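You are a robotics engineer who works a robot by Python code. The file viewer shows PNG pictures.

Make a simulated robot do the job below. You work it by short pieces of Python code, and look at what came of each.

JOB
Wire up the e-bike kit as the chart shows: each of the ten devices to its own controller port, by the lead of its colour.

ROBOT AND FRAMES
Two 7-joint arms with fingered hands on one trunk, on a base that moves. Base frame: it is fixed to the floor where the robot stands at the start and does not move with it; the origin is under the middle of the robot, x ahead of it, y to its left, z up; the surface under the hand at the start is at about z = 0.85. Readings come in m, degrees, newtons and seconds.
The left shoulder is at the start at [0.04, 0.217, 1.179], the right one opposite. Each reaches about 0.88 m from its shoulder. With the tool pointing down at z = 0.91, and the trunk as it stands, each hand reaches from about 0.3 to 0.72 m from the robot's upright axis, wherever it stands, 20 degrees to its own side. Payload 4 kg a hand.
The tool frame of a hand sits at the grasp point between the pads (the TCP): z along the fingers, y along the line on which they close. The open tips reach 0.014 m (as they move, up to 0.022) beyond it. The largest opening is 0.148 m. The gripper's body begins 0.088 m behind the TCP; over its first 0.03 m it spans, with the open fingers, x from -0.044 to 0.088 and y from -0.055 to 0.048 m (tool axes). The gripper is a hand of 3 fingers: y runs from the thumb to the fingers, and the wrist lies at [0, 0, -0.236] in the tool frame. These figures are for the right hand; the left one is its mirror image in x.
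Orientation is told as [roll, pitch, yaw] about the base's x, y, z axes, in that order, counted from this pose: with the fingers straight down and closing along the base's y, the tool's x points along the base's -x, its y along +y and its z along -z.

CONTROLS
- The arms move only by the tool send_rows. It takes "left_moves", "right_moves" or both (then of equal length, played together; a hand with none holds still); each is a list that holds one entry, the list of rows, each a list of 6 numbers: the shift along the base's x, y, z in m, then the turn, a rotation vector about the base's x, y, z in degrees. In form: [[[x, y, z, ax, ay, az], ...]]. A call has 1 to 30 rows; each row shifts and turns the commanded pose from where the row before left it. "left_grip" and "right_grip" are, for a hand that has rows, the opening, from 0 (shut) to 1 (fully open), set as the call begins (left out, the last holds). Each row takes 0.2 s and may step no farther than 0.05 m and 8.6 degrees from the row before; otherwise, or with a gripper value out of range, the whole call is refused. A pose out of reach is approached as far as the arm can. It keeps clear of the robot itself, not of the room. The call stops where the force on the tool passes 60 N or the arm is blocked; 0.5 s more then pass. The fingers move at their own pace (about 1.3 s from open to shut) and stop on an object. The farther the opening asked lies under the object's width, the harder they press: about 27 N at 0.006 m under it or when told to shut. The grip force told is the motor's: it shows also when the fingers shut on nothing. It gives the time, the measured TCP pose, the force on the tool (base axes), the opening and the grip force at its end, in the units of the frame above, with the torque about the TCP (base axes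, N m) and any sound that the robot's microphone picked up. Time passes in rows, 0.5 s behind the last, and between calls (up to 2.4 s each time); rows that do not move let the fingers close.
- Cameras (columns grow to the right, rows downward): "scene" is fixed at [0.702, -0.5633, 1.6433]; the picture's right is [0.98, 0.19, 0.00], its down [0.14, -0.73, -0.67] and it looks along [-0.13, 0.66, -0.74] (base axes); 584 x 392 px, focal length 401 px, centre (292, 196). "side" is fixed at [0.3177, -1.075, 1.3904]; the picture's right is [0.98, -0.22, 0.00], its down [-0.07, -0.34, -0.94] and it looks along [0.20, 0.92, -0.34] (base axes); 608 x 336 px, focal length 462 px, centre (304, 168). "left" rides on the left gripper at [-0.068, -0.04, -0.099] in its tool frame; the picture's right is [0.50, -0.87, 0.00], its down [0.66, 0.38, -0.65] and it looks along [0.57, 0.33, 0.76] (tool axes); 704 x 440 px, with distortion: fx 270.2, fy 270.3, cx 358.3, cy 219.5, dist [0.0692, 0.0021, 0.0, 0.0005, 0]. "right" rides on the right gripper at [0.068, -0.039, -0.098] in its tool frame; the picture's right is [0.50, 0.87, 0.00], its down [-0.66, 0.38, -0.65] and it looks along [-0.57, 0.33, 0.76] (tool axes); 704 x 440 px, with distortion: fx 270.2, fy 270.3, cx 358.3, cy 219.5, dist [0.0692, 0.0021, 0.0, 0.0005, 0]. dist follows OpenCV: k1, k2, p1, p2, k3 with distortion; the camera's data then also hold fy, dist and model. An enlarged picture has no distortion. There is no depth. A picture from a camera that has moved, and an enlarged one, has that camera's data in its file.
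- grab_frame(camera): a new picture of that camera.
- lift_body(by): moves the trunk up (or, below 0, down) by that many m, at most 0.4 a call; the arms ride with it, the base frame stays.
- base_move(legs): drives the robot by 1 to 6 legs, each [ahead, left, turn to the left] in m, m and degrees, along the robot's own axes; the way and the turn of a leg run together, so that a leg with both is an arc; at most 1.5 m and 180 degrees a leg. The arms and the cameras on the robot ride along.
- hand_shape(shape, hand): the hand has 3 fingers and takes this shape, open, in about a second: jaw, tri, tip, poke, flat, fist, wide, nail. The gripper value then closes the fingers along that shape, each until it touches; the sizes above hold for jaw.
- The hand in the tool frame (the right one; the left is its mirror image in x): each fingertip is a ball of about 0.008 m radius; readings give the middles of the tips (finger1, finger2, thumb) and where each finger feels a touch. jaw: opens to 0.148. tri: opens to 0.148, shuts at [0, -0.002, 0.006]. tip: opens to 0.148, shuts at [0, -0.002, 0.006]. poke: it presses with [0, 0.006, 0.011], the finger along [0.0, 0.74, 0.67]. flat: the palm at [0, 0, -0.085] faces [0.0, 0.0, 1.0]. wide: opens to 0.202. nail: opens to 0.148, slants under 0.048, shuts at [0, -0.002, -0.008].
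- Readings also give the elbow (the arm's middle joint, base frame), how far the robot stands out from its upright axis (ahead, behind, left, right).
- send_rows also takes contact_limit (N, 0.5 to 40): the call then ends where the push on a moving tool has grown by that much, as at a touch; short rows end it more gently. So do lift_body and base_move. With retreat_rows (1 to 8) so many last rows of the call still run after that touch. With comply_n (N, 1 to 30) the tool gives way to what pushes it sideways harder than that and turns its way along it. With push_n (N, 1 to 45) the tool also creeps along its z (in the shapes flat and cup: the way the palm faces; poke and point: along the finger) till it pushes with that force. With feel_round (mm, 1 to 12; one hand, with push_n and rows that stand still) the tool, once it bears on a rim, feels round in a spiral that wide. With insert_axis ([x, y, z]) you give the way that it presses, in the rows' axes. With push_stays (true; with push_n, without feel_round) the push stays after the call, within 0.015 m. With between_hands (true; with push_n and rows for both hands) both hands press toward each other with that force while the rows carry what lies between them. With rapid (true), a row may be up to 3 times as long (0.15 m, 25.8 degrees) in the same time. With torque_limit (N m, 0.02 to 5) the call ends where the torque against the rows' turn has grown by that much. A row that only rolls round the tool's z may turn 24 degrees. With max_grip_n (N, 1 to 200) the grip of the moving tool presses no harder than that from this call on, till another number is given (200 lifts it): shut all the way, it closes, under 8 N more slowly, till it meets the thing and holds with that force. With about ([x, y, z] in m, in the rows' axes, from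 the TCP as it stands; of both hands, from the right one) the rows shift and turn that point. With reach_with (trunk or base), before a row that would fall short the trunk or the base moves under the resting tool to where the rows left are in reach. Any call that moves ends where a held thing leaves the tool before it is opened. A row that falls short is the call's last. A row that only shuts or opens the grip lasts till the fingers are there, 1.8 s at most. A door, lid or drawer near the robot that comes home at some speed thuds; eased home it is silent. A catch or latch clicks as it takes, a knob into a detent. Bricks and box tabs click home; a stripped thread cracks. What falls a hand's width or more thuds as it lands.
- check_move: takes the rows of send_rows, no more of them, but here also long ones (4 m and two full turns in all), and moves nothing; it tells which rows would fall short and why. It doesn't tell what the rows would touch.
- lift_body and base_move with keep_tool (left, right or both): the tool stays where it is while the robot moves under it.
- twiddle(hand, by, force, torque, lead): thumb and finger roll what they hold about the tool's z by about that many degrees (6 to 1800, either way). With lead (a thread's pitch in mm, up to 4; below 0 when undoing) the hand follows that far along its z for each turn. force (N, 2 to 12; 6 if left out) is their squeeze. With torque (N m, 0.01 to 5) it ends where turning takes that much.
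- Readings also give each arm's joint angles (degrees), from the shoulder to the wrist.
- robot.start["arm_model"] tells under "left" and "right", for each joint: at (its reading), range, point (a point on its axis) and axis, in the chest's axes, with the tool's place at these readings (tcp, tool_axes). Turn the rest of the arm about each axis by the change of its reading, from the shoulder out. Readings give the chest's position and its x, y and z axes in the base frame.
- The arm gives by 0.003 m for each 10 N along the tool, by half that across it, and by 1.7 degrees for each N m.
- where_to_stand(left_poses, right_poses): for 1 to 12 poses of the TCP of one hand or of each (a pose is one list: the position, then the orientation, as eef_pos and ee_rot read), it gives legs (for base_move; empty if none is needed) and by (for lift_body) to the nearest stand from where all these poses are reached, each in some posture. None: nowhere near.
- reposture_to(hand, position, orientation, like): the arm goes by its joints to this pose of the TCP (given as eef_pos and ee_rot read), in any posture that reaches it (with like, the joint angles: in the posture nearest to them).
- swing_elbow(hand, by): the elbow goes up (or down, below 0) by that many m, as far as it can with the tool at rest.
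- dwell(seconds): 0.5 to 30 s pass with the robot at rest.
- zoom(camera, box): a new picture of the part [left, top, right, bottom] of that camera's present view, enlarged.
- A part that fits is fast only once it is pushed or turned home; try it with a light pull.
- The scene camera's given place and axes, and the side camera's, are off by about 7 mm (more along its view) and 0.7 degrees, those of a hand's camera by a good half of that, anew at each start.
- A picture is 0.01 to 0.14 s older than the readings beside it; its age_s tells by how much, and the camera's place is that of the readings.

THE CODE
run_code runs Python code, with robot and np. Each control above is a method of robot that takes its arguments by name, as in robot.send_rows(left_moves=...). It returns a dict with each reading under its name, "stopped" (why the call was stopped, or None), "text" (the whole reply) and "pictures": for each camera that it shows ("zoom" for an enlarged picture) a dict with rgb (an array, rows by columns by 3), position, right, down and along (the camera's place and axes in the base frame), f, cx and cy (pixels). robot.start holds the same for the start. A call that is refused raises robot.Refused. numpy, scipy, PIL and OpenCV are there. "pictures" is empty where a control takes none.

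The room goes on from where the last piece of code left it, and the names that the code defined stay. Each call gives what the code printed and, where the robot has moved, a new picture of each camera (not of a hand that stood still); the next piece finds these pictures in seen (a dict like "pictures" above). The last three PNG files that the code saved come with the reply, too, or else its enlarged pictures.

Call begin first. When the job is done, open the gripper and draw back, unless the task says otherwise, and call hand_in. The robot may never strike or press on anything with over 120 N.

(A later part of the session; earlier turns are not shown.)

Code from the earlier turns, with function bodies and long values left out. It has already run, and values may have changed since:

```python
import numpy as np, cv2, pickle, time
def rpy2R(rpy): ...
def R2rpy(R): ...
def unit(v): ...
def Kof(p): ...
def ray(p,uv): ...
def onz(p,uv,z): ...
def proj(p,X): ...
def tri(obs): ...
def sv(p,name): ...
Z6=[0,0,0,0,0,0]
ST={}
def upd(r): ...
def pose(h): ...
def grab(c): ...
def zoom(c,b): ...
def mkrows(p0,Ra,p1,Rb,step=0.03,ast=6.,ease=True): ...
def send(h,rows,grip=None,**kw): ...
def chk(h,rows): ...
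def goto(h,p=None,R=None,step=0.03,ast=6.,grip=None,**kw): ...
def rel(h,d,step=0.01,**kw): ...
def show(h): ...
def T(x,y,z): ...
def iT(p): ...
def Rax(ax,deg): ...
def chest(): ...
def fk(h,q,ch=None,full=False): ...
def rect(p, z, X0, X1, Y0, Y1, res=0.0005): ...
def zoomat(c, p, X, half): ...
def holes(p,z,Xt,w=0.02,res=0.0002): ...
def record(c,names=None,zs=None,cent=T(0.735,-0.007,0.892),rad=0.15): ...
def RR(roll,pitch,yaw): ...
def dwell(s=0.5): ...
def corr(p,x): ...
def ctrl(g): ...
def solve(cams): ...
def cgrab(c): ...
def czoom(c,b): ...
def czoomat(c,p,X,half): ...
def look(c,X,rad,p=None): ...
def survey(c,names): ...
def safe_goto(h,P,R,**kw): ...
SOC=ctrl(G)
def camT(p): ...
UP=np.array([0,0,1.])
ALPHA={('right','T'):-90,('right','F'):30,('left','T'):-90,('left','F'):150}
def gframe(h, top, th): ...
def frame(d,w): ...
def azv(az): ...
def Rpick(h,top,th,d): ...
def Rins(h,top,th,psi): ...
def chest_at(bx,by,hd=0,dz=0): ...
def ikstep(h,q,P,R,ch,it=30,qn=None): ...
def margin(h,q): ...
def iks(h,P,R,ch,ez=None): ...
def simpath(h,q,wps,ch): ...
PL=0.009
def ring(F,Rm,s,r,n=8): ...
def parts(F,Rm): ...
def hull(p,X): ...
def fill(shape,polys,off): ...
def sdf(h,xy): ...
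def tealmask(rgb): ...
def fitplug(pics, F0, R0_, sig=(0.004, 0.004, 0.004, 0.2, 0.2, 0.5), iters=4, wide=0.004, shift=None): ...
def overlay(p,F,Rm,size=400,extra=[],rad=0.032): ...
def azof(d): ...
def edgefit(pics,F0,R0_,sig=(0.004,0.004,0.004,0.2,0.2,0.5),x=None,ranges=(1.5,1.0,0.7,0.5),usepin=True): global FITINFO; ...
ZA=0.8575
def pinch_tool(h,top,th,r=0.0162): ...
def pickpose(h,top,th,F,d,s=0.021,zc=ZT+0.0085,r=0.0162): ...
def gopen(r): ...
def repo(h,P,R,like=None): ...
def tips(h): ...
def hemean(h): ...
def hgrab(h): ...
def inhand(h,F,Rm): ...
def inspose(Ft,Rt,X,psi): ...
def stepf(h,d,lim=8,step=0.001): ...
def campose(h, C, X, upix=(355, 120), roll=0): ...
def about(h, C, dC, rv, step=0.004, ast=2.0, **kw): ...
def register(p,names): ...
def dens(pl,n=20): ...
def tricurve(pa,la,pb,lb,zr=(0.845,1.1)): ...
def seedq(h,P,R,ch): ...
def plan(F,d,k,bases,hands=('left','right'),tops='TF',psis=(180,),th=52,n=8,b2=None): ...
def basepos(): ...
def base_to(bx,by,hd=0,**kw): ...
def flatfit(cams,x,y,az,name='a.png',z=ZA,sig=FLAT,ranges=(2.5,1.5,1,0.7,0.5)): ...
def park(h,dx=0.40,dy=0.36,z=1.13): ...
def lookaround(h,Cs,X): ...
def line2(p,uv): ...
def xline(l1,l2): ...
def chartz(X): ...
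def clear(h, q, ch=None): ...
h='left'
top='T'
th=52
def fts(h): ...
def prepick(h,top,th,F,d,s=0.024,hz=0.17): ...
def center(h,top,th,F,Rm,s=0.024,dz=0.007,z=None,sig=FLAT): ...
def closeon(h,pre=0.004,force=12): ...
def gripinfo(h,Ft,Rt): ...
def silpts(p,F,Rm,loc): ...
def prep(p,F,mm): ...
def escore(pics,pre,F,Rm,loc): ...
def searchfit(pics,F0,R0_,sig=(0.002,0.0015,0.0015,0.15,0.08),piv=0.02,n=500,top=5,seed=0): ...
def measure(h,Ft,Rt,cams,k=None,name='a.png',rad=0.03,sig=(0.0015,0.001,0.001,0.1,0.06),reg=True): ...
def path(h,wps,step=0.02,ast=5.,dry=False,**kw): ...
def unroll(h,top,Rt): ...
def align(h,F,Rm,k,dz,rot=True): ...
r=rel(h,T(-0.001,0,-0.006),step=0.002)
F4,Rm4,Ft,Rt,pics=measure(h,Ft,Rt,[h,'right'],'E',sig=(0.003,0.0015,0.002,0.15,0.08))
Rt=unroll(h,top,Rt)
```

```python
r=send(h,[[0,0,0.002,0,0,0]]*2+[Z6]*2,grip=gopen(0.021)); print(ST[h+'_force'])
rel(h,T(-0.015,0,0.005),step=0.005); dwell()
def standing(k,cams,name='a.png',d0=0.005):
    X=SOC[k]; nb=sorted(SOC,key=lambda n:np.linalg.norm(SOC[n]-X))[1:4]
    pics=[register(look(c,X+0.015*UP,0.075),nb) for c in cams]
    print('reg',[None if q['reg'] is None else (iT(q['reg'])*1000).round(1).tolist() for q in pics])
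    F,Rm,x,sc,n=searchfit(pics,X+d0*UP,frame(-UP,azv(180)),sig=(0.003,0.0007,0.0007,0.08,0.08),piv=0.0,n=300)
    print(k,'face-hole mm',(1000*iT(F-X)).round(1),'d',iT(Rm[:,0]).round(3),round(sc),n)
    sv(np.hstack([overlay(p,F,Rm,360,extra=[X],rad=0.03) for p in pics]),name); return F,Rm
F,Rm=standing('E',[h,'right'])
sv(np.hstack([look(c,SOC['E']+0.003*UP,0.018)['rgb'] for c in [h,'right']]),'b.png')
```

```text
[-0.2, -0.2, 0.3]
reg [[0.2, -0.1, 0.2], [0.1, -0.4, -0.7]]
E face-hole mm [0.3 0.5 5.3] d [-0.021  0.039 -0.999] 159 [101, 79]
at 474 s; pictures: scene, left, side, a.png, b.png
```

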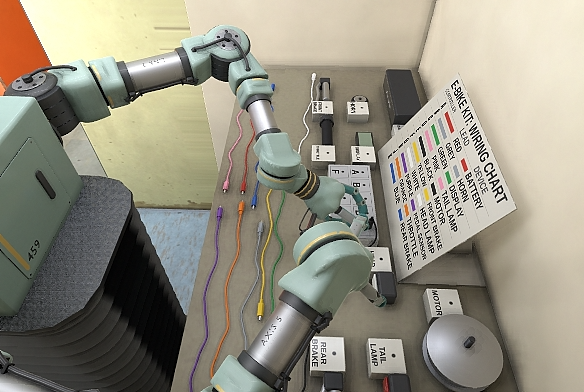

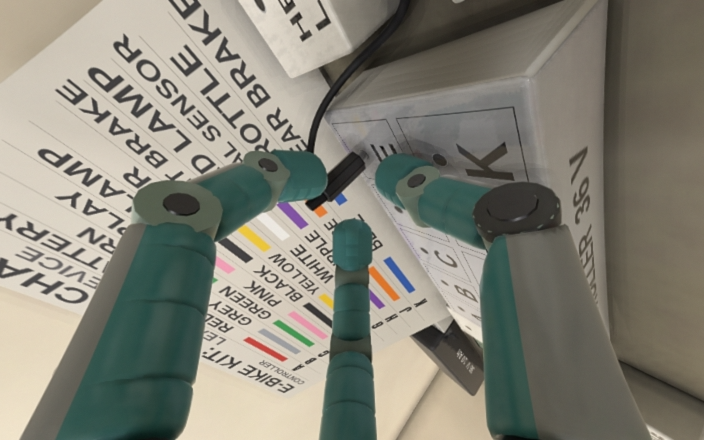

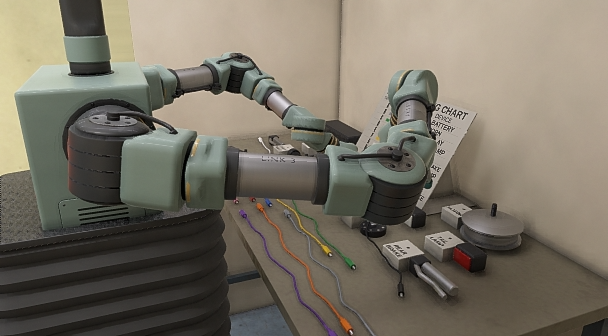

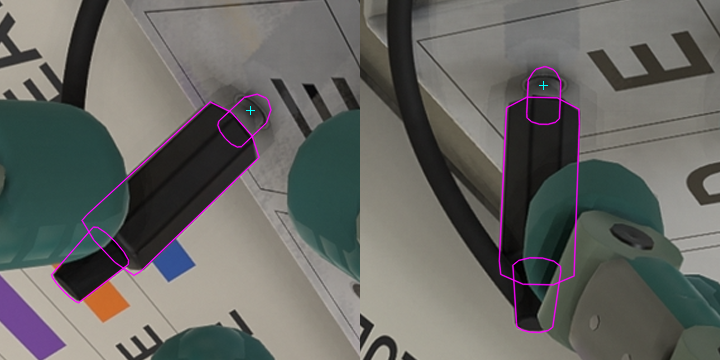

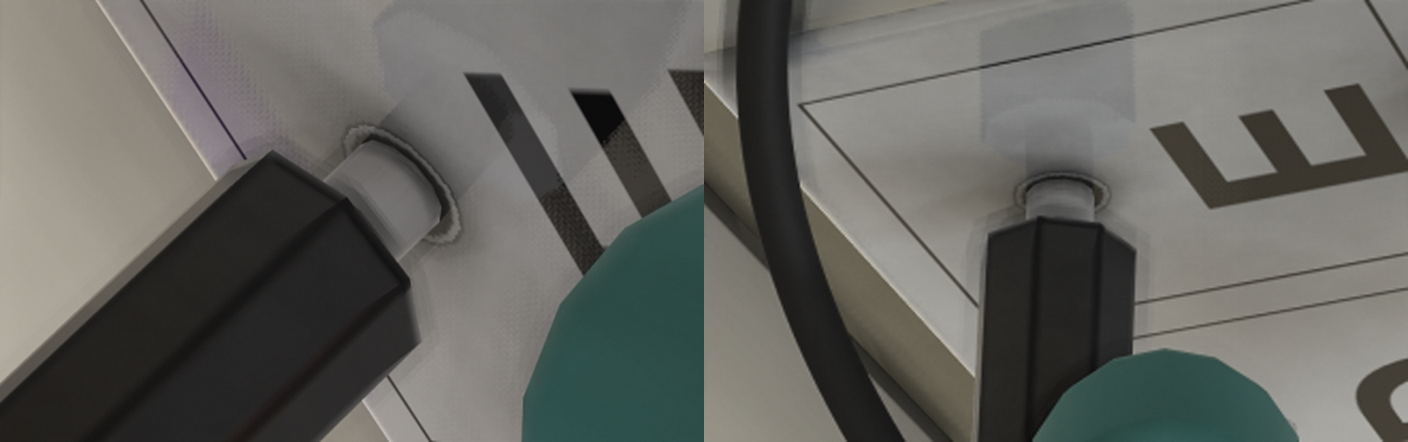

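```python
def regrasp(h,top,F,Rm,psi=180,tilt=10,s=0.021,r=0.021):
    R3=Rins(h,top,90-tilt,psi); Cc=F-s*Rm[:,0]; P3=Cc-R3@np.array([0,0,0.0055])
    if not path(h,[(P3+0.02*azv(psi)+0.004*UP,R3)],step=0.01,ast=5): return False
    rr=goto(h,P3,R3,step=0.004,contact_limit=3); dwell()
    for it in range(2):
        p,Pc,Rc=hgrab(h); pz=look(h,Cc,0.05,p)
        F2,Rm2,x=edgefit([pz],F,Rm,sig=(0.0005,0.0015,0.0015,0.02,0.02,0.3),ranges=(2,1.2,0.8,0.5))
        e=(F2-s*Rm2[:,0])-(Pc+Rc@np.array([0,0,0.0055])); print('centre err',(iT(e)*1000).round(1),FITINFO[0])
        if np.linalg.norm(e[:2])<0.0008: break
        rel(h,e); dwell()
    return True
path('right',[(pose('right')[0]+T(-0.03,-0.05,0.0),pose('right')[1])])
regrasp(h,top,F,Rm); show(h)
sv(np.hstack([overlay(look(c,F+0.015*UP,0.06),F,Rm,400,extra=tips(h),rad=0.04) for c in [h,'right']]),'a.png')
```

```text
sim [  79.   30.  -67.   91. -120.   90.   82.] 0.0 44 (0.097, 'bench')
sim [  98.   21. -117.   62. -100.   77. -163.] 0.0001 9 (0.097, 'table')
centre err [ 2.5 -2.4  1.7] [78]
centre err [-1.7  1.4 -0.5] [50]
left p [0.7695, 0.0259, 0.9228] rpy [9.8, 0.3, -80.7] F [0.0, -0.1, -0.2] gap 0.0262 gf 0.1 q [95.9, 18.4, -113.6, 54.4, -101.4, 80.0, -167.8] elb [0.4617, 0.1001, 1.2144]
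at 483 s; pictures: scene, right, left, side, a.png
```

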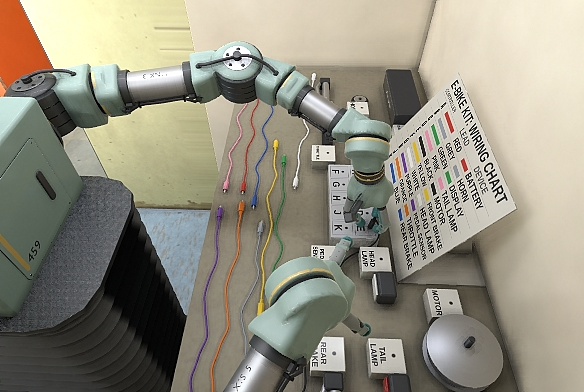

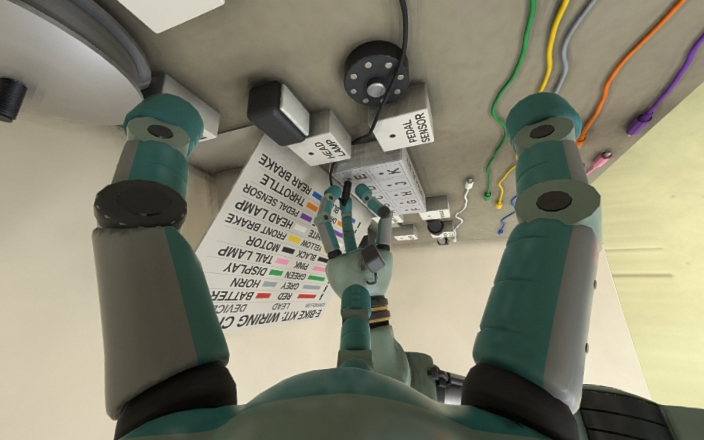

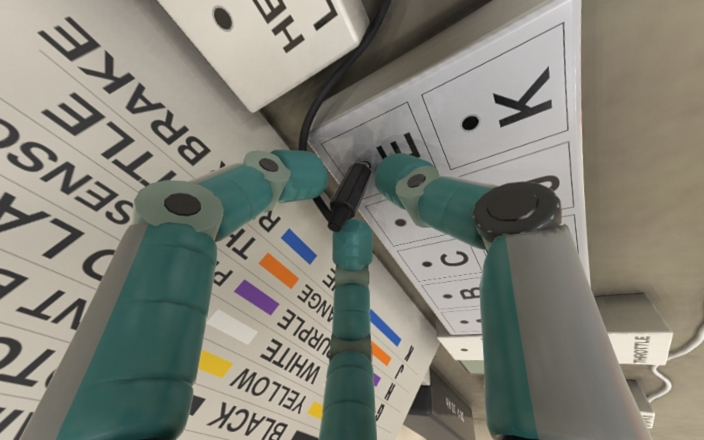

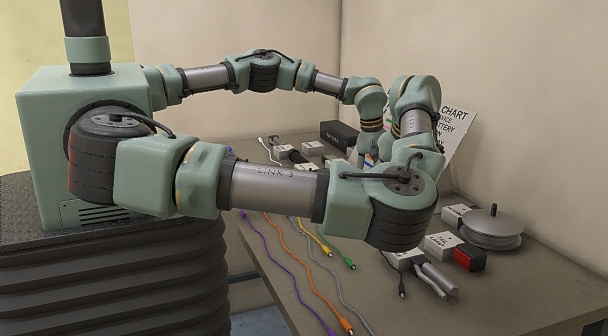

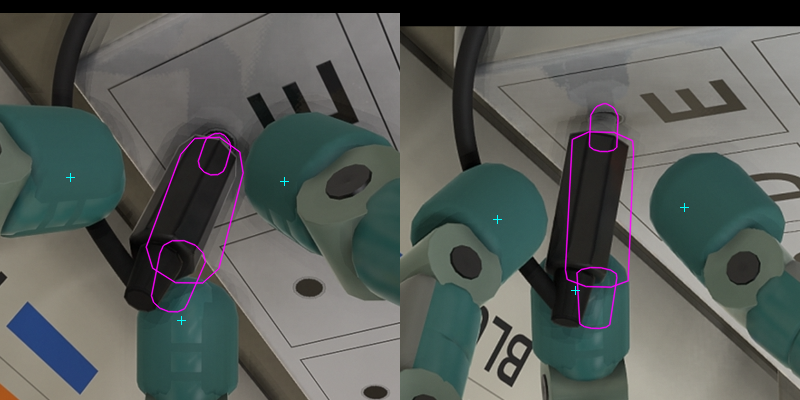

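```python
r=send(h,[[0,0,-0.001,0,0,0]]+[Z6]*4,grip=0,max_grip_n=15); print(r[h+'_mean force'],ST[h+'_gripper_force'],fts(h),r.get(h+'_touch'))
F,Rm=standing('E',[h,'right'])
```

```text
[-0.52, -0.33, 0.19] 10.2 [[-0.0114, 0.0051, 0.0057], [0.0125, 0.0066, 0.0063], [-0.0002, -0.0101, 0.0065]] [[-0.0058, 0.0041, 0.0054], [0.0066, 0.0046, 0.0051], [-0.0001, -0.0053, 0.0072]]
reg [[0.2, -0.6, -0.3], [0.4, -0.0, 0.1]]
E face-hole mm [1.  0.5 5.8] d [-0.16   0.011 -0.987] 48 [25, 39]
at 484 s; pictures: scene, left, side, a.png
```

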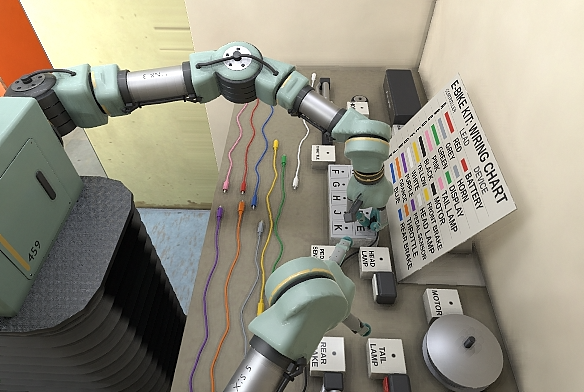

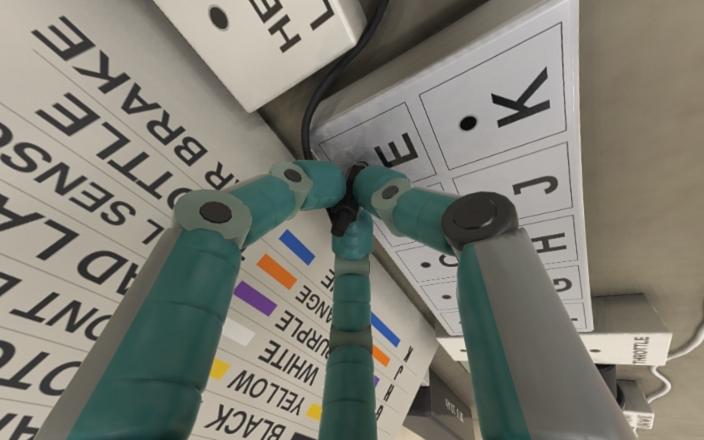

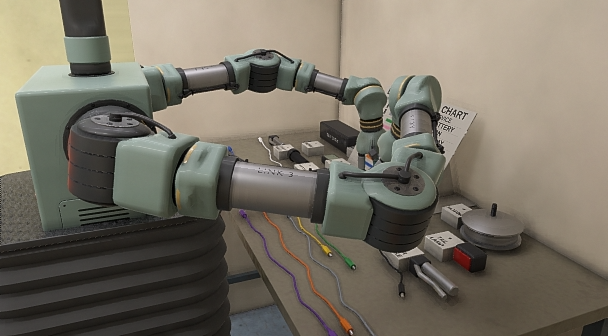

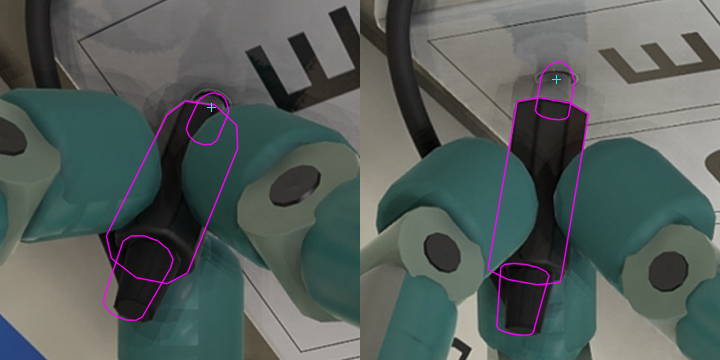

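```python
about(h,SOC['E']-0.002*UP,-0.002*UP,np.cross(Rm[:,0],-UP),ast=2); r=send(h,[Z6]*3); print(iT(r[h+'_mean force']),ST[h+'_gripper_force'])
F,Rm=standing('E',[h,'right'],name='b.png')
def pushlog(h,ds):
    for d in ds:
        r=send(h,[[float(v) for v in d/2]+[0,0,0]]*2+[Z6]*2)
        print(iT(pose(h)[0]),'F',iT(r.get(h+'_mean force',r[h+'_force'])).round(1),'gf',ST[h+'_gripper_force'],r.get(h+'_touch'))
        if r['stopped'] or r.get(h+'_touch') is None: return False
    return True
pushlog(h,[-0.003*UP]*3)
F,Rm=standing('E',[h,'right'])
```

```text
[-0.9778  0.2799  1.14  ] 10.6
reg [[0.7, 0.3, 0.3], [0.3, -0.0, 0.1]]
E face-hole mm [-0.4  0.7  5.5] d [ 0.057  0.016 -0.998] 43 [26, 39]
[ 0.7568 -0.0962  0.9189] F [-1.6  0.2  5.1] gf 15.5 [[-0.0061, 0.0056, 0.0066], [0.0078, 0.0065, 0.0049], [-0.0001, -0.0042, 0.0068]]
[ 0.7555 -0.0978  0.919 ] F [-2.3  0.3  8.3] gf 14.9 [[-0.0059, 0.005, 0.0048], [0.0069, 0.0064, 0.0047], [0.0002, -0.0032, 0.0071]]
  >> heard: snap
[ 0.7564 -0.0973  0.9159] F [-2.8  0.3 10.8] gf 14.8 [[-0.0056, 0.0046, 0.0054], [0.0072, 0.0066, 0.0051], [0.0003, -0.0024, 0.007]]
reg [[-0.6, 0.8, 0.4], [0.4, -0.0, 0.1]]
E face-hole mm [0.2 0.6 1.1] d [ 0.036  0.028 -0.999] 38 [25, 29]
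at 489 s; pictures: scene, left, side, b.png, a.png
```

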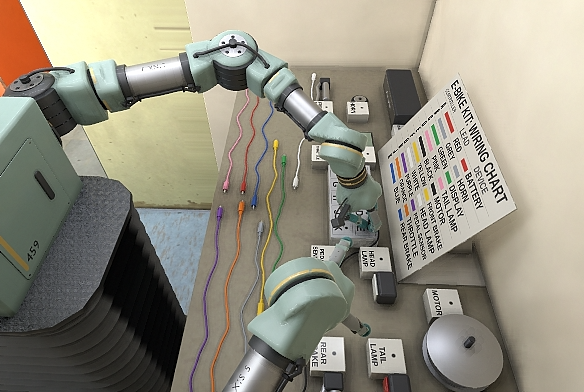

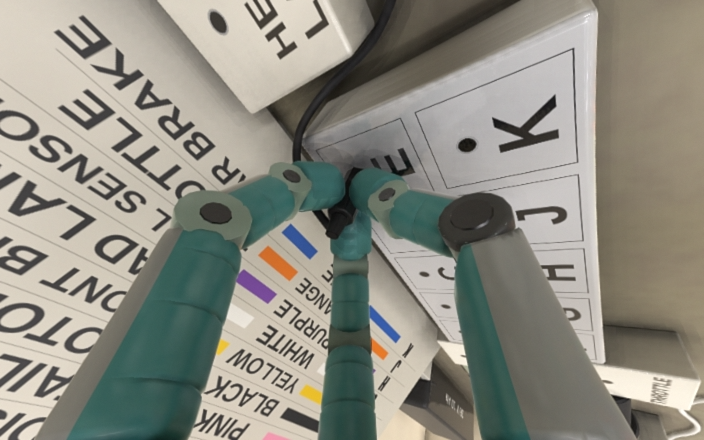

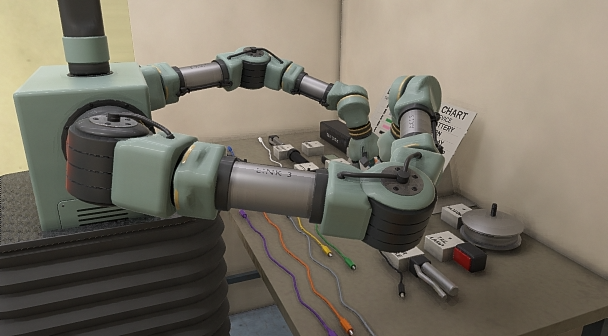

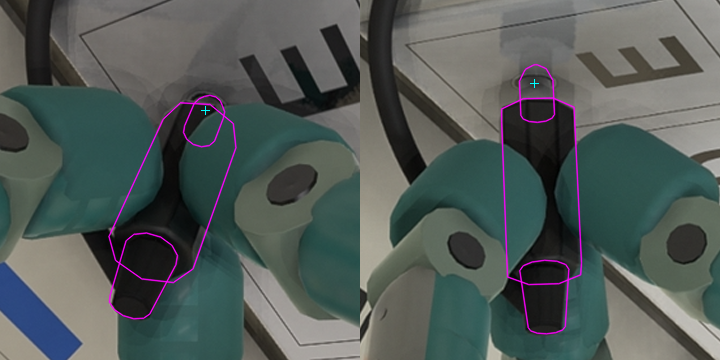

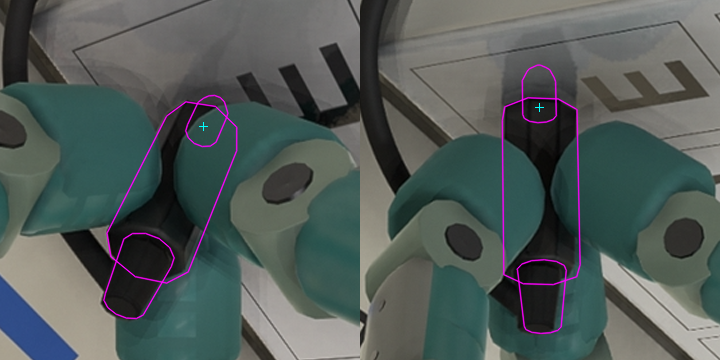

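```python
pushlog(h,[T(0.001,0,-0.002),0.010*UP,0.003*UP,0.002*UP])
r=send(h,[[0,0,-0.001,0,0,0]]*2+[Z6]*2,grip=gopen(0.022)); print(ST[h+'_force'])
rel(h,T(-0.02,0,0.008),step=0.005); dwell()
F,Rm=standing('E',[h,'right'],d0=0.0005)
sv(np.hstack([look(c,SOC['E']+0.003*UP,0.018)['rgb'] for c in [h,'right']]),'b.png')
```

```text
[ 0.7557 -0.097   0.913 ] F [-3.1  0.4  9.2] gf 15.0 [[-0.0052, 0.0044, 0.0049], [0.0071, 0.0055, 0.0049], [0.0002, -0.0035, 0.0076]]
[ 0.7572 -0.0969  0.9156] F [-2.7 -0.  -0.4] gf 14.7 [[-0.006, 0.0034, 0.0041], [0.0074, 0.0052, 0.0041], [0.0003, -0.0037, 0.0067]]
[ 0.7576 -0.0966  0.9172] F [-2.1 -0.3 -3.2] gf 14.8 [[-0.0055, 0.0045, 0.0067], [0.0073, 0.0051, 0.0065], [-0.0008, -0.0051, 0.0073]]
[ 0.757  -0.0968  0.9198] F [-2.3 -0.5 -3.5] gf 15.1 [[-0.0061, 0.0043, 0.0069], [0.0066, 0.0053, 0.0057], [0.0004, -0.0036, 0.0065]]
  >> heard: pop
[0.7, 0.4, -0.6]
reg [[-0.1, -0.5, -0.5], [0.2, 0.0, 0.3]]
E face-hole mm [-0.8 -0.3  7.5] d [ 0.048 -0.061 -0.997] 9 [11, 22]
at 497 s; pictures: scene, left, side, a.png, b.png
```

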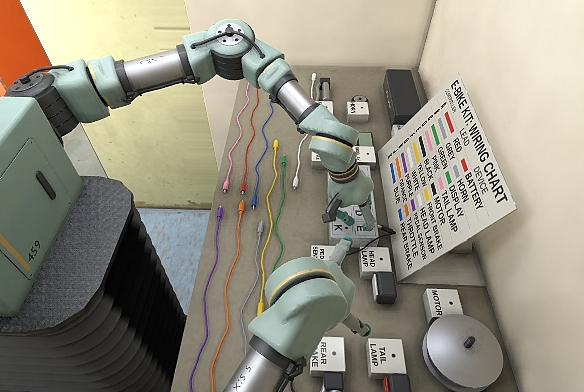

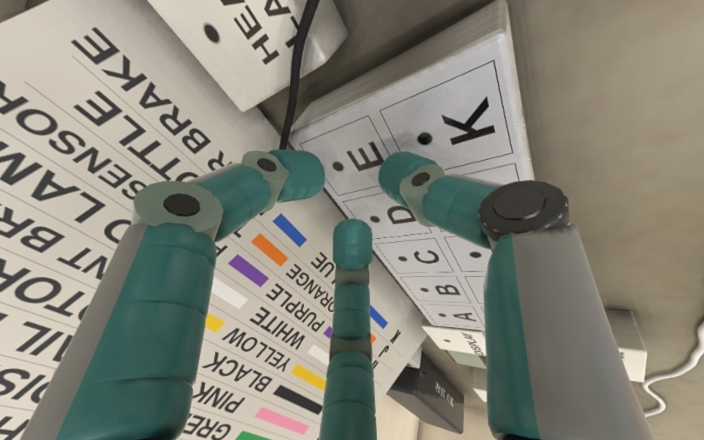

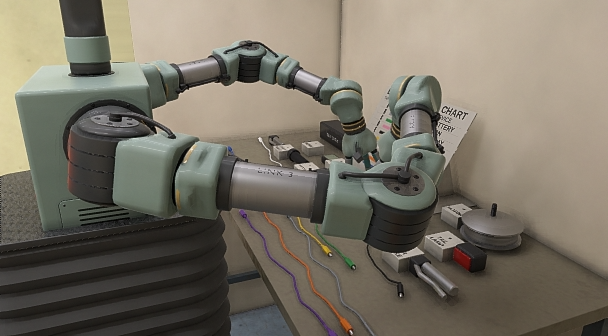

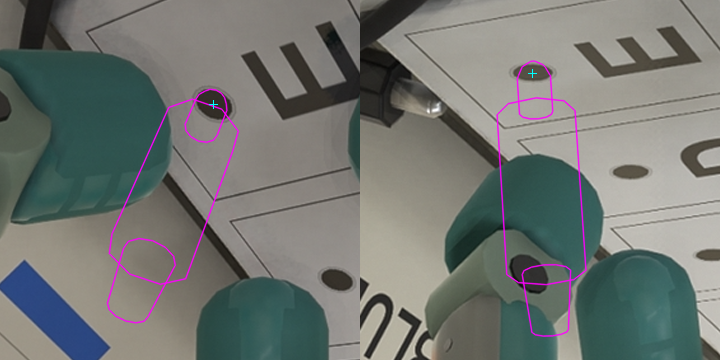

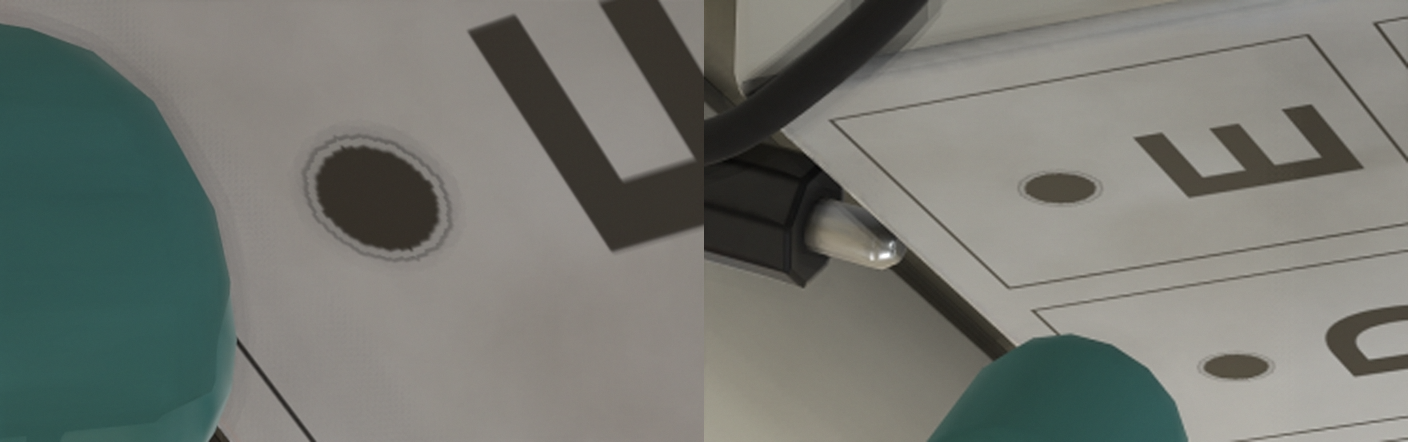

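```python
rel(h,T(-0.03,0,0.08),step=0.02)
park('right',dx=0.36,dy=0.42)
path(h,[(T(0.6,-0.3,1.02),Rpick(h,top,th,azv(-70)))],step=0.04,ast=8); dwell()
pa=look('side',T(0.58,-0.47,ZA),0.1); pb=look(h,T(0.58,-0.47,ZA),0.1)
sv(np.hstack([rect(q,ZA,0.5,0.66,-0.56,-0.38,0.0003) for q in (pa,pb)]),'a.png'); sv(look('scene',T(0.78,-0.15,0.88),0.12),'b.png')
```

```text
right p [0.5381, -0.6207, 1.1291] rpy [0.1, 0.0, 68.7] F [0.2, -0.4, -0.7] gap 0.1467 gf 0.0 q [125.2, 75.3, -96.7, 112.8, -128.4, 145.1, 13.1] elb [0.3474, -0.7968, 1.2544]
sim [  82.   37.  -84.  110. -111.   48.   -9.] 0.0001 31 (0.195, 'table')
at 507 s; pictures: scene, right, left, side, a.png, b.png
```

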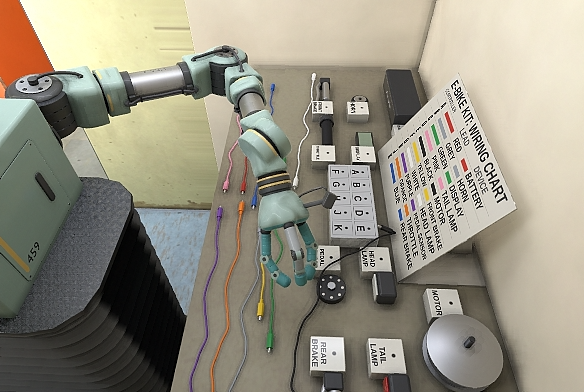

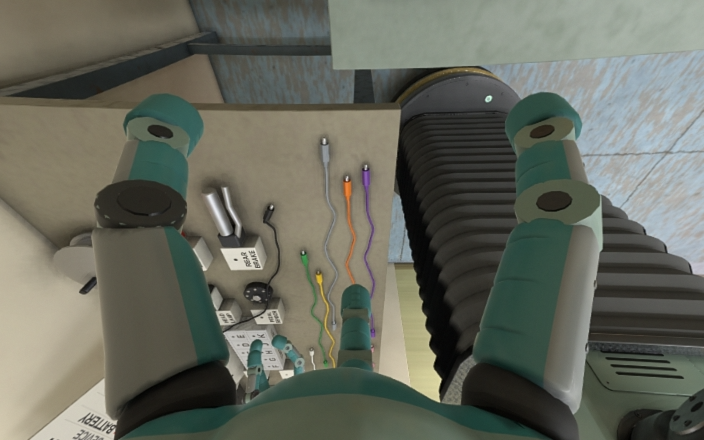

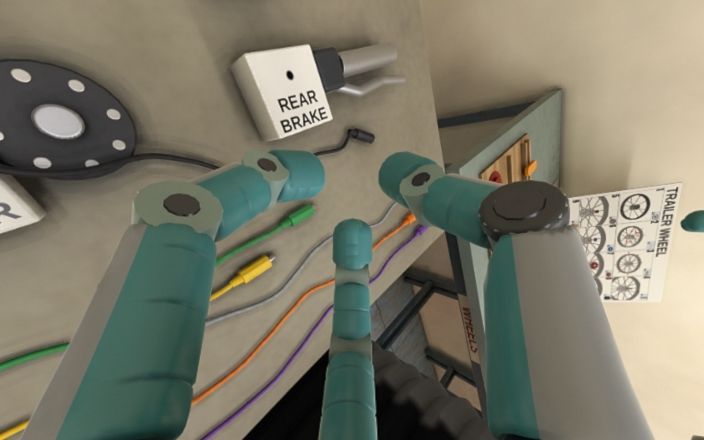

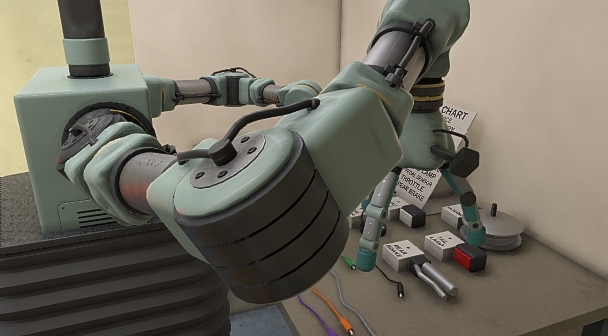

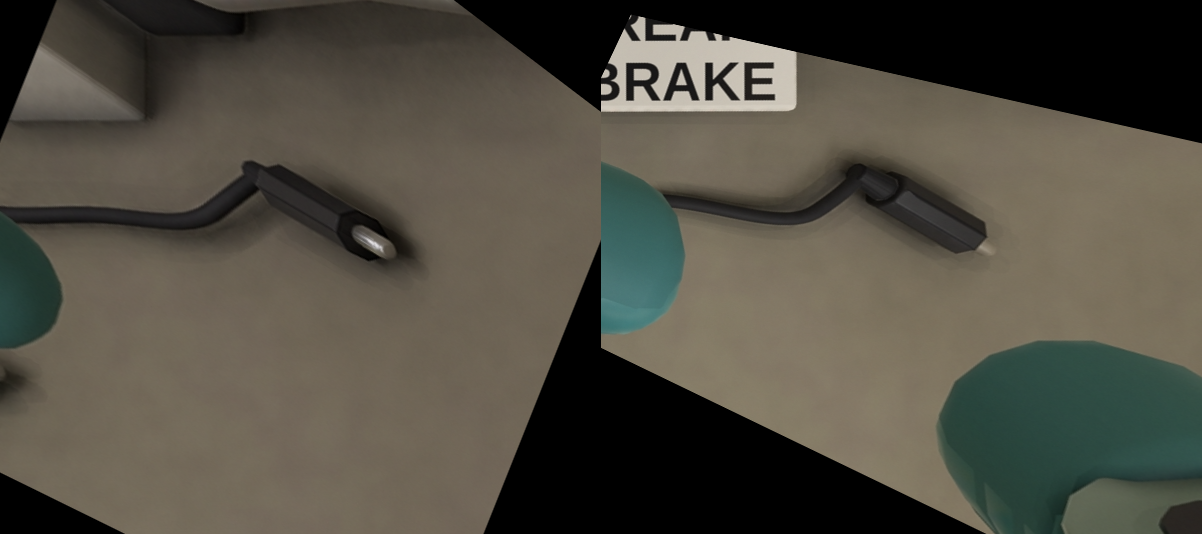

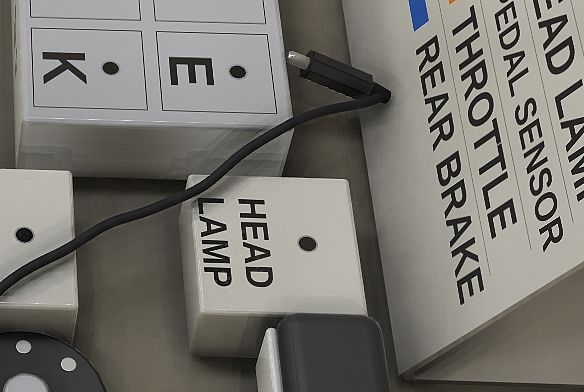

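```python
def flatfit(cams,x,y,az,name='a.png',z=ZA-0.0005,sig=(0.003,0.003,0.0004,0.01,0.15)):
    F0=T(x,y,z); R0_=frame(azv(az),UP); pics=[look(c,F0-0.014*R0_[:,0],0.065) for c in cams]
    F,Rm,xx,sc,n=searchfit(pics,F0,R0_,sig=sig,piv=0.014,n=300,top=3); print('flat',iT(F),round(azof(Rm[:,0]),1),round(sc),n)
    sv(np.hstack([overlay(p,F,Rm,300) for p in pics]),name); return F,frame(Rm[:,0],UP)
def Rvert(h,fing,az,tilt=0,psi=180):
    a=np.radians({'T':-90,'F':ALPHA[h,'F'],'G':180-ALPHA[h,'F']}[fing]); u=np.array([np.cos(a),np.sin(a),0]); z=np.array([0,0,1.])
    R=np.stack([azv(az),np.cross(-UP,azv(az)),-UP],1)@np.stack([u,np.cross(z,u),z],1).T
    return Rax(np.cross(UP,azv(psi)),tilt)@R if tilt else R
Fp,Rmp=flatfit([h,'side'],0.589,-0.49,-121)
Cc=Fp-0.014*Rmp[:,0]; az=azof(Rmp[:,0])+90
for fing in 'TFG':
    R=Rvert(h,fing,az); q=seedq(h,Cc+0.01*UP,R,chest()); print(fing,q if q is None else (q.round(0),clear(h,q)))
```

```text
flat [ 0.5897 -0.489   0.8571] -120.1 144 [96, 68]
T None
F None
G None
at 507 s; pictures: a.png
```

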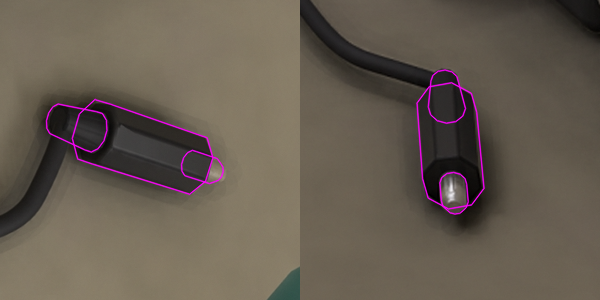

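```python
path('left',[(T(0.58,-0.12,1.06),pose('left')[1])],step=0.04)
def bestvert(h,P,az,**kw):
    c=[]
    for fing in 'TFG':
        R=Rvert(h,fing,az,**kw); q=seedq(h,P,R,chest())
        if q is not None: c.append((abs(q[6]-ST[h+'_joint angles'][6])*0.3+max(0,abs(q[6])-110),fing,R,q))
    return min(c,key=lambda t:t[0])[1:]
hh='right'; fing,Rv,q=bestvert(hh,Cc+0.01*UP,az); print(fing,q)
Pv=Cc+0.0045*(-azv(az))*0+0.0085*UP+0.003*azv(az)
send(hh,[Z6],grip=gopen(0.023))
q2,e=ikstep(hh,q,Pv+0.17*UP,Rv,chest()); repo(hh,Pv+0.17*UP,Rv,q2)
path(hh,[(Pv+0.03*UP,Rv)],step=0.025)
r=rel(hh,[0,0,-0.036],step=0.002,contact_limit=2.5); print(pose(hh)[0],r.get(hh+'_touch'))
sv(np.hstack([overlay(look(c,Cc,0.07),Fp,Rmp,400,extra=tips(hh),rad=0.05) for c in [hh,'left']]),'a.png')
```

```text
sim [ 84.  62. -79. 112. -83.  56. -43.] 0.0 30 (0.221, 'table')
T [  81.2151   36.6568  -91.0827   93.3769 -128.9097  101.4694   55.52  ]
sim [  86.   37.  -93.   94. -125.  103.   55.] 0.0 39 (0.076, 'table')
STOPPED: stopped in row 16 (right hand): the force on the tool changed by as much as was asked; the commanded pose now lies on the row's line, as far along as the tool got
[ 0.6679 -0.3755  0.8686] [None, [-0.0164, 0.0059, 0.0103], None]
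at 521 s; pictures: scene, right, left, side, a.png
```

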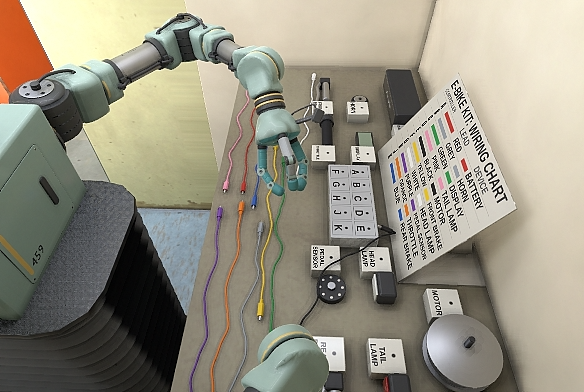

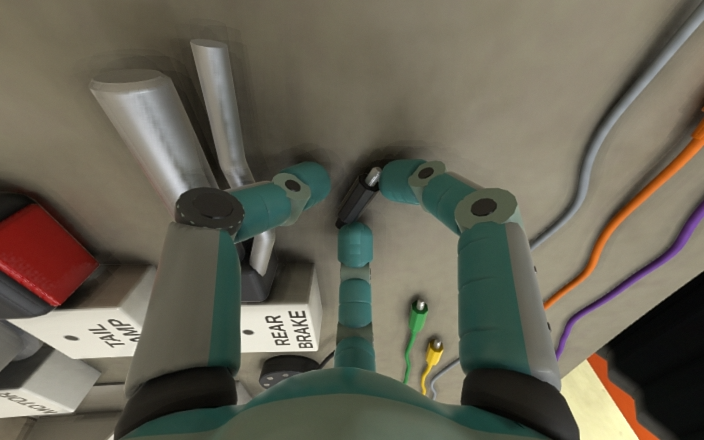

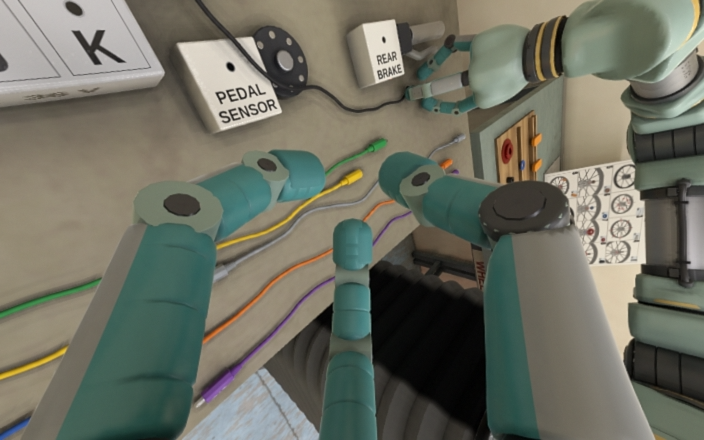

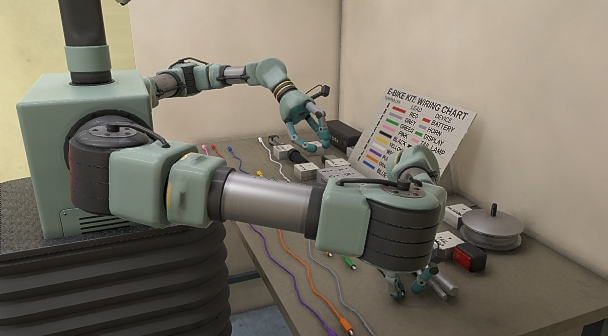

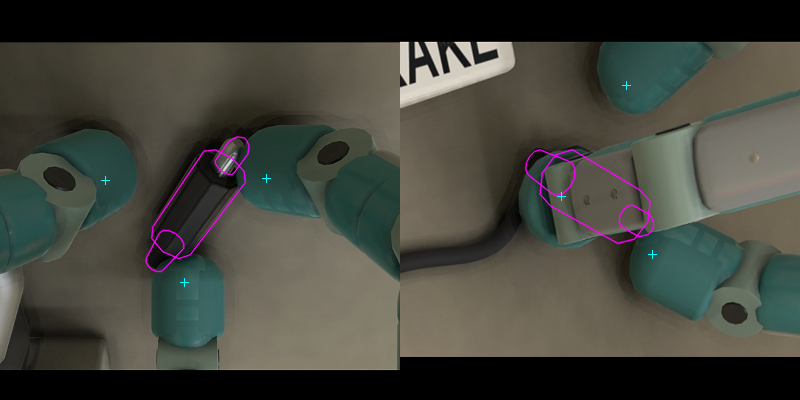

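```python
rel(hh,[0,0,0.004]); rel(hh,-0.007*azv(az))
r=rel(hh,[0,0,-0.012],step=0.002,contact_limit=2.5); print(pose(hh)[0],r.get(hh+'_touch'))
r=send(hh,[Z6]*5,grip=gopen(0.011),max_grip_n=8); print(ST[hh+'_gripper_force'],fts(hh),r.get(hh+'_touch'))
rel(hh,[0,0,0.002])
r=about(hh,Cc,T(0.575,-0.485,Cc[2])-Cc,np.radians(42)*UP,step=0.006,ast=5); print(r.get(hh+'_touch'))
send(hh,[[0,0,-0.001,0,0,0]]+[Z6]*2,grip=gopen(0.024)); rel(hh,[0,0,0.06],step=0.01); dwell()
Fp,Rmp=flatfit([hh,'left'],0.578,-0.499,-78,sig=(0.005,0.005,0.0004,0.01,0.25))
```

```text
STOPPED: stopped in row 6 (right hand): the force on the tool changed by as much as was asked; the commanded pose now lies on the row's line, as far along as the tool got
[ 0.662  -0.3742  0.8645] None
7.9 [[0.0084, 0.0073, 0.0023], [-0.0065, 0.0066, 0.0034], [0.0002, -0.0166, 0.0044]] [[0.0068, 0.002, 0.0083], [-0.0071, 0.0018, 0.0065], [0.0003, -0.01, 0.0068]]
[[0.0069, 0.0024, 0.0082], [-0.0065, 0.0023, 0.008], [0.0004, -0.0101, 0.0068]]
flat [ 0.5785 -0.4976  0.8572] -72.1 159 [121, 78]
at 531 s; pictures: scene, right, side, a.png
```

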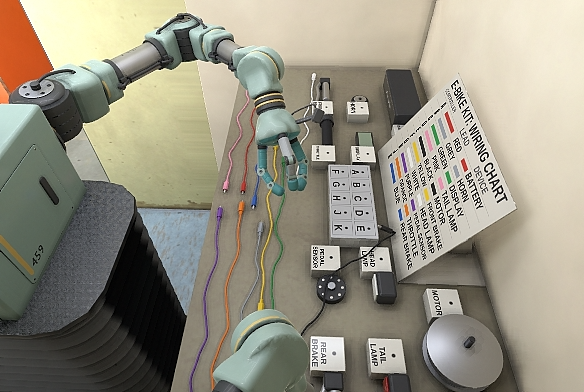

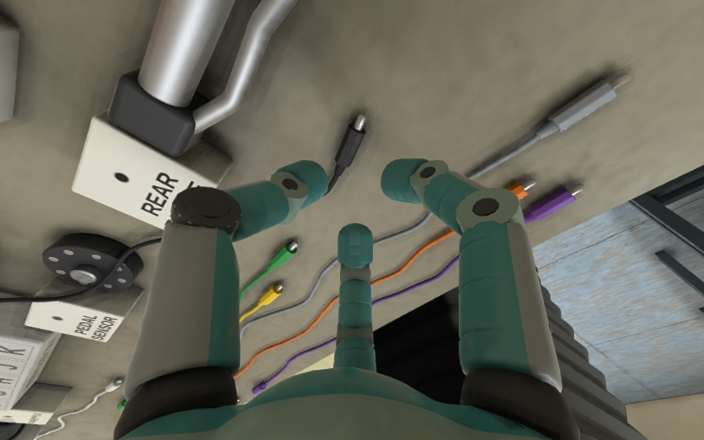

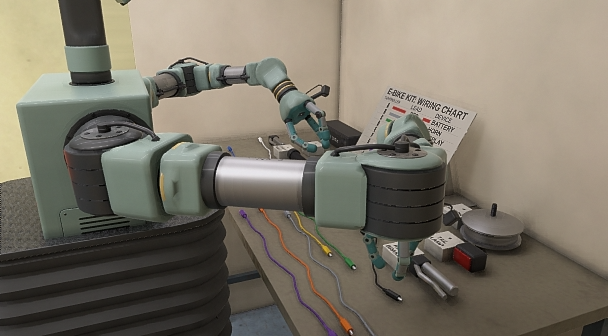

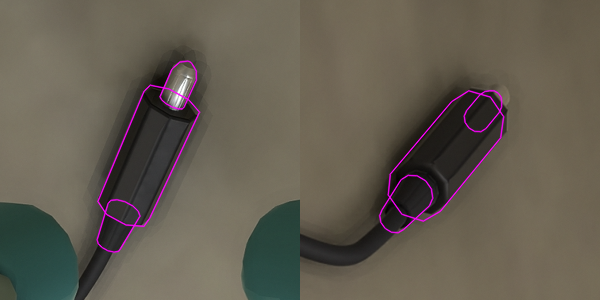

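```python
PO,RO=campose('right',T(0.56,-0.76,1.06),Fp,(355,170))
path('right',[(PO+0.03*UP,RO),(PO,RO)],step=0.04,ast=8)
def center(h,top,th,F,Rm,s=0.022,dz=0.008,sig=(0.002,0.002,0.0004,0.01,0.04)):
    Pp,Rp=pickpose(h,top,th,F,Rm[:,0],s=s,zc=F[2]+0.0025)
    r=goto(h,Pp+dz*UP,Rp,step=0.006,contact_limit=3); dwell()
    for it in range(3):
        p,Pc,Rc=hgrab(h); pz=look(h,F-0.015*Rm[:,0],0.05,p)
        F2,Rm2,x,sc,n=searchfit([pz],F,Rm,sig=sig,piv=0.014,n=120,top=2); Rm2=frame(Rm2[:,0],UP)
        e=Rm2.T@(Pc+Rc@pinch_tool(h,top,th)-F2); ya=(azof(Rm2[:,0])-azof(Rc@gframe(h,top,th)[0][:,0])+180)%360-180
        print('plug',iT(F2),round(azof(Rm2[:,0]),1),'pinch',e,'yaw',round(ya,1),n)
        c=-e[1]*Rm2[:,1]+(-s-e[0])*Rm2[:,0]; c[2]=0
        if (abs(e[1])<0.001 and abs(e[0]+s)<0.0015 and abs(ya)<4) or it==2: break
        about(h,Pc,c,np.radians(ya if abs(ya)>=4 else 0)*UP); send(h,[Z6])
    return F2,Rm2,pz
def closeon(h,pre=0.004,force=14,r=0.0095):
    rr=rel(h,[0,0,-0.015],step=0.0015,contact_limit=2.5); print('touch1',pose(h)[0][2],rr.get(h+'_touch'))
    rr=send(h,[Z6]*2,grip=gopen(0.0175)); rr=rel(h,[0,0,-0.005],step=0.001,contact_limit=2.5); print('touch2',pose(h)[0][2],ST[h+'_force'])
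    rr=send(h,[[0,0,-pre/2,0,0,0]]*2)
    rr=send(h,[[0,0,-0.001,0,0,0]]*2+[Z6]*3,grip=gopen(r),max_grip_n=force); print('shut',pose(h)[0][2],rr[h+'_mean force'],ST[h+'_gripper_force'],fts(h),rr.get(h+'_touch'))
def gstate(h): print(ST['time_s'],'gf',ST[h+'_gripper_force'],'gap',ST[h+'_finger_gap'],fts(h),LAST.get(h+'_touch'))
_upd=upd
def upd(r):
    global LAST; LAST=r; return _upd(r)
h='left'; dp=Rmp[:,0]
prepick(h,top,th,Fp,dp,s=0.022)
Fp,Rmp,pz=center(h,top,th,Fp,Rmp)
closeon(h)
p,Pc,Rc=hgrab(h); Ft=Rc.T@(Fp-Pc); Rt=Rc.T@Rmp
r=rel(h,[0,0,0.025],step=0.005); gstate(h)
F4,Rm4,Ft,Rt,pics=measure(h,Ft,Rt,[h,'right'],name='b.png',sig=(0.002,0.0015,0.002,0.15,0.08)); Rt=unroll(h,top,Rt); gripinfo(h,Ft,Rt)
dwell(15); gstate(h)
F4,Rm4,Ft,Rt,pics=measure(h,Ft,Rt,[h,'right']); Rt=unroll(h,top,Rt); gripinfo(h,Ft,Rt)
```

```text
sim [  92.   64.  -87.   88. -101.  103.   24.] 0.0 43 (0.085, 'bench')
q [  77.    9. -103.   92. -138.   32.   24.] (0.048, 'table') (0.218, 'table')
left p [0.6395, -0.3782, 0.8998] rpy [-51.7, -0.3, 27.1] F [-0.4, -0.2, 0.9] gap 0.027 gf 0.2 q [78.6, 10.6, -99.7, 97.1, -138.5, 37.0, 23.5] elb [0.4726, 0.0517, 1.1011]
plug [ 0.578  -0.4974  0.8571] -72.4 pinch [-0.0205  0.0002  0.0102] yaw -0.5 [109]
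plug [ 0.5774 -0.4976  0.8569] -72.3 pinch [-0.0219 -0.0001  0.0108] yaw -0.2 [107]
STOPPED: stopped in row 8 (left hand): the force on the tool changed by as much as was asked; the commanded pose now lies on the row's line, as far along as the tool got
touch1 0.8698 None
STOPPED: stopped in row 5 (left hand): the force on the tool changed by as much as was asked; the commanded pose now lies on the row's line, as far along as the tool got
touch2 0.8692 [0.3, 0.2, 0.9]
shut 0.8646 [0.38, -0.09, 3.03] 14.0 [[-0.0112, 0.0023, 0.0052], [0.0104, 0.002, 0.0039], [0.0001, -0.0083, 0.0033]] [[-0.0058, 0.0031, 0.0061], [0.0058, 0.0026, 0.0057], [-0.0005, -0.0029, 0.0061]]
551.8 gf 13.8 gap 0.0105 [[-0.0114, 0.003, 0.0049], [0.011, 0.0035, 0.0044], [-0.0006, -0.0069, 0.0028]] [[-0.0057, 0.0044, 0.0063], [0.0073, 0.0042, 0.0054], [-0.0007, -0.0019, 0.0062]]
F [ 0.5783 -0.4988  0.8804] d [ 0.307 -0.951 -0.025] x [0.0034 0.0011 0.001  0.0229 0.0003] score 70 [34, 40] tip-hole None
in-hand d [ 0.004 -0.593  0.805] theta 53.7 tips in plug frame (mm) [[-21.2, 11.0, 1.7], [-21.8, -11.4, 1.6], [-16.9, 0.2, 10.9]]
566.8 gf 13.6 gap 0.0105 [[-0.012, 0.0029, 0.004], [0.011, 0.0035, 0.0044], [-0.0006, -0.0069, 0.0028]] [[-0.006, 0.0046, 0.0043], [0.006, 0.0038, 0.0044], [-0.0001, -0.0024, 0.0069]]
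F [ 0.5783 -0.4992  0.8798] d [ 0.306 -0.951 -0.051] x [ 0.0002 -0.      0.      0.0264  0.0007] score 77 [30, 49] tip-hole None
in-hand d [ 0.004 -0.571  0.821] theta 55.2 tips in plug frame (mm) [[-22.1, 11.6, 2.3], [-22.0, -11.4, 1.6], [-17.4, 0.3, 11.0]]
at 567 s; pictures: scene, right, left, side, b.png, a.png
```

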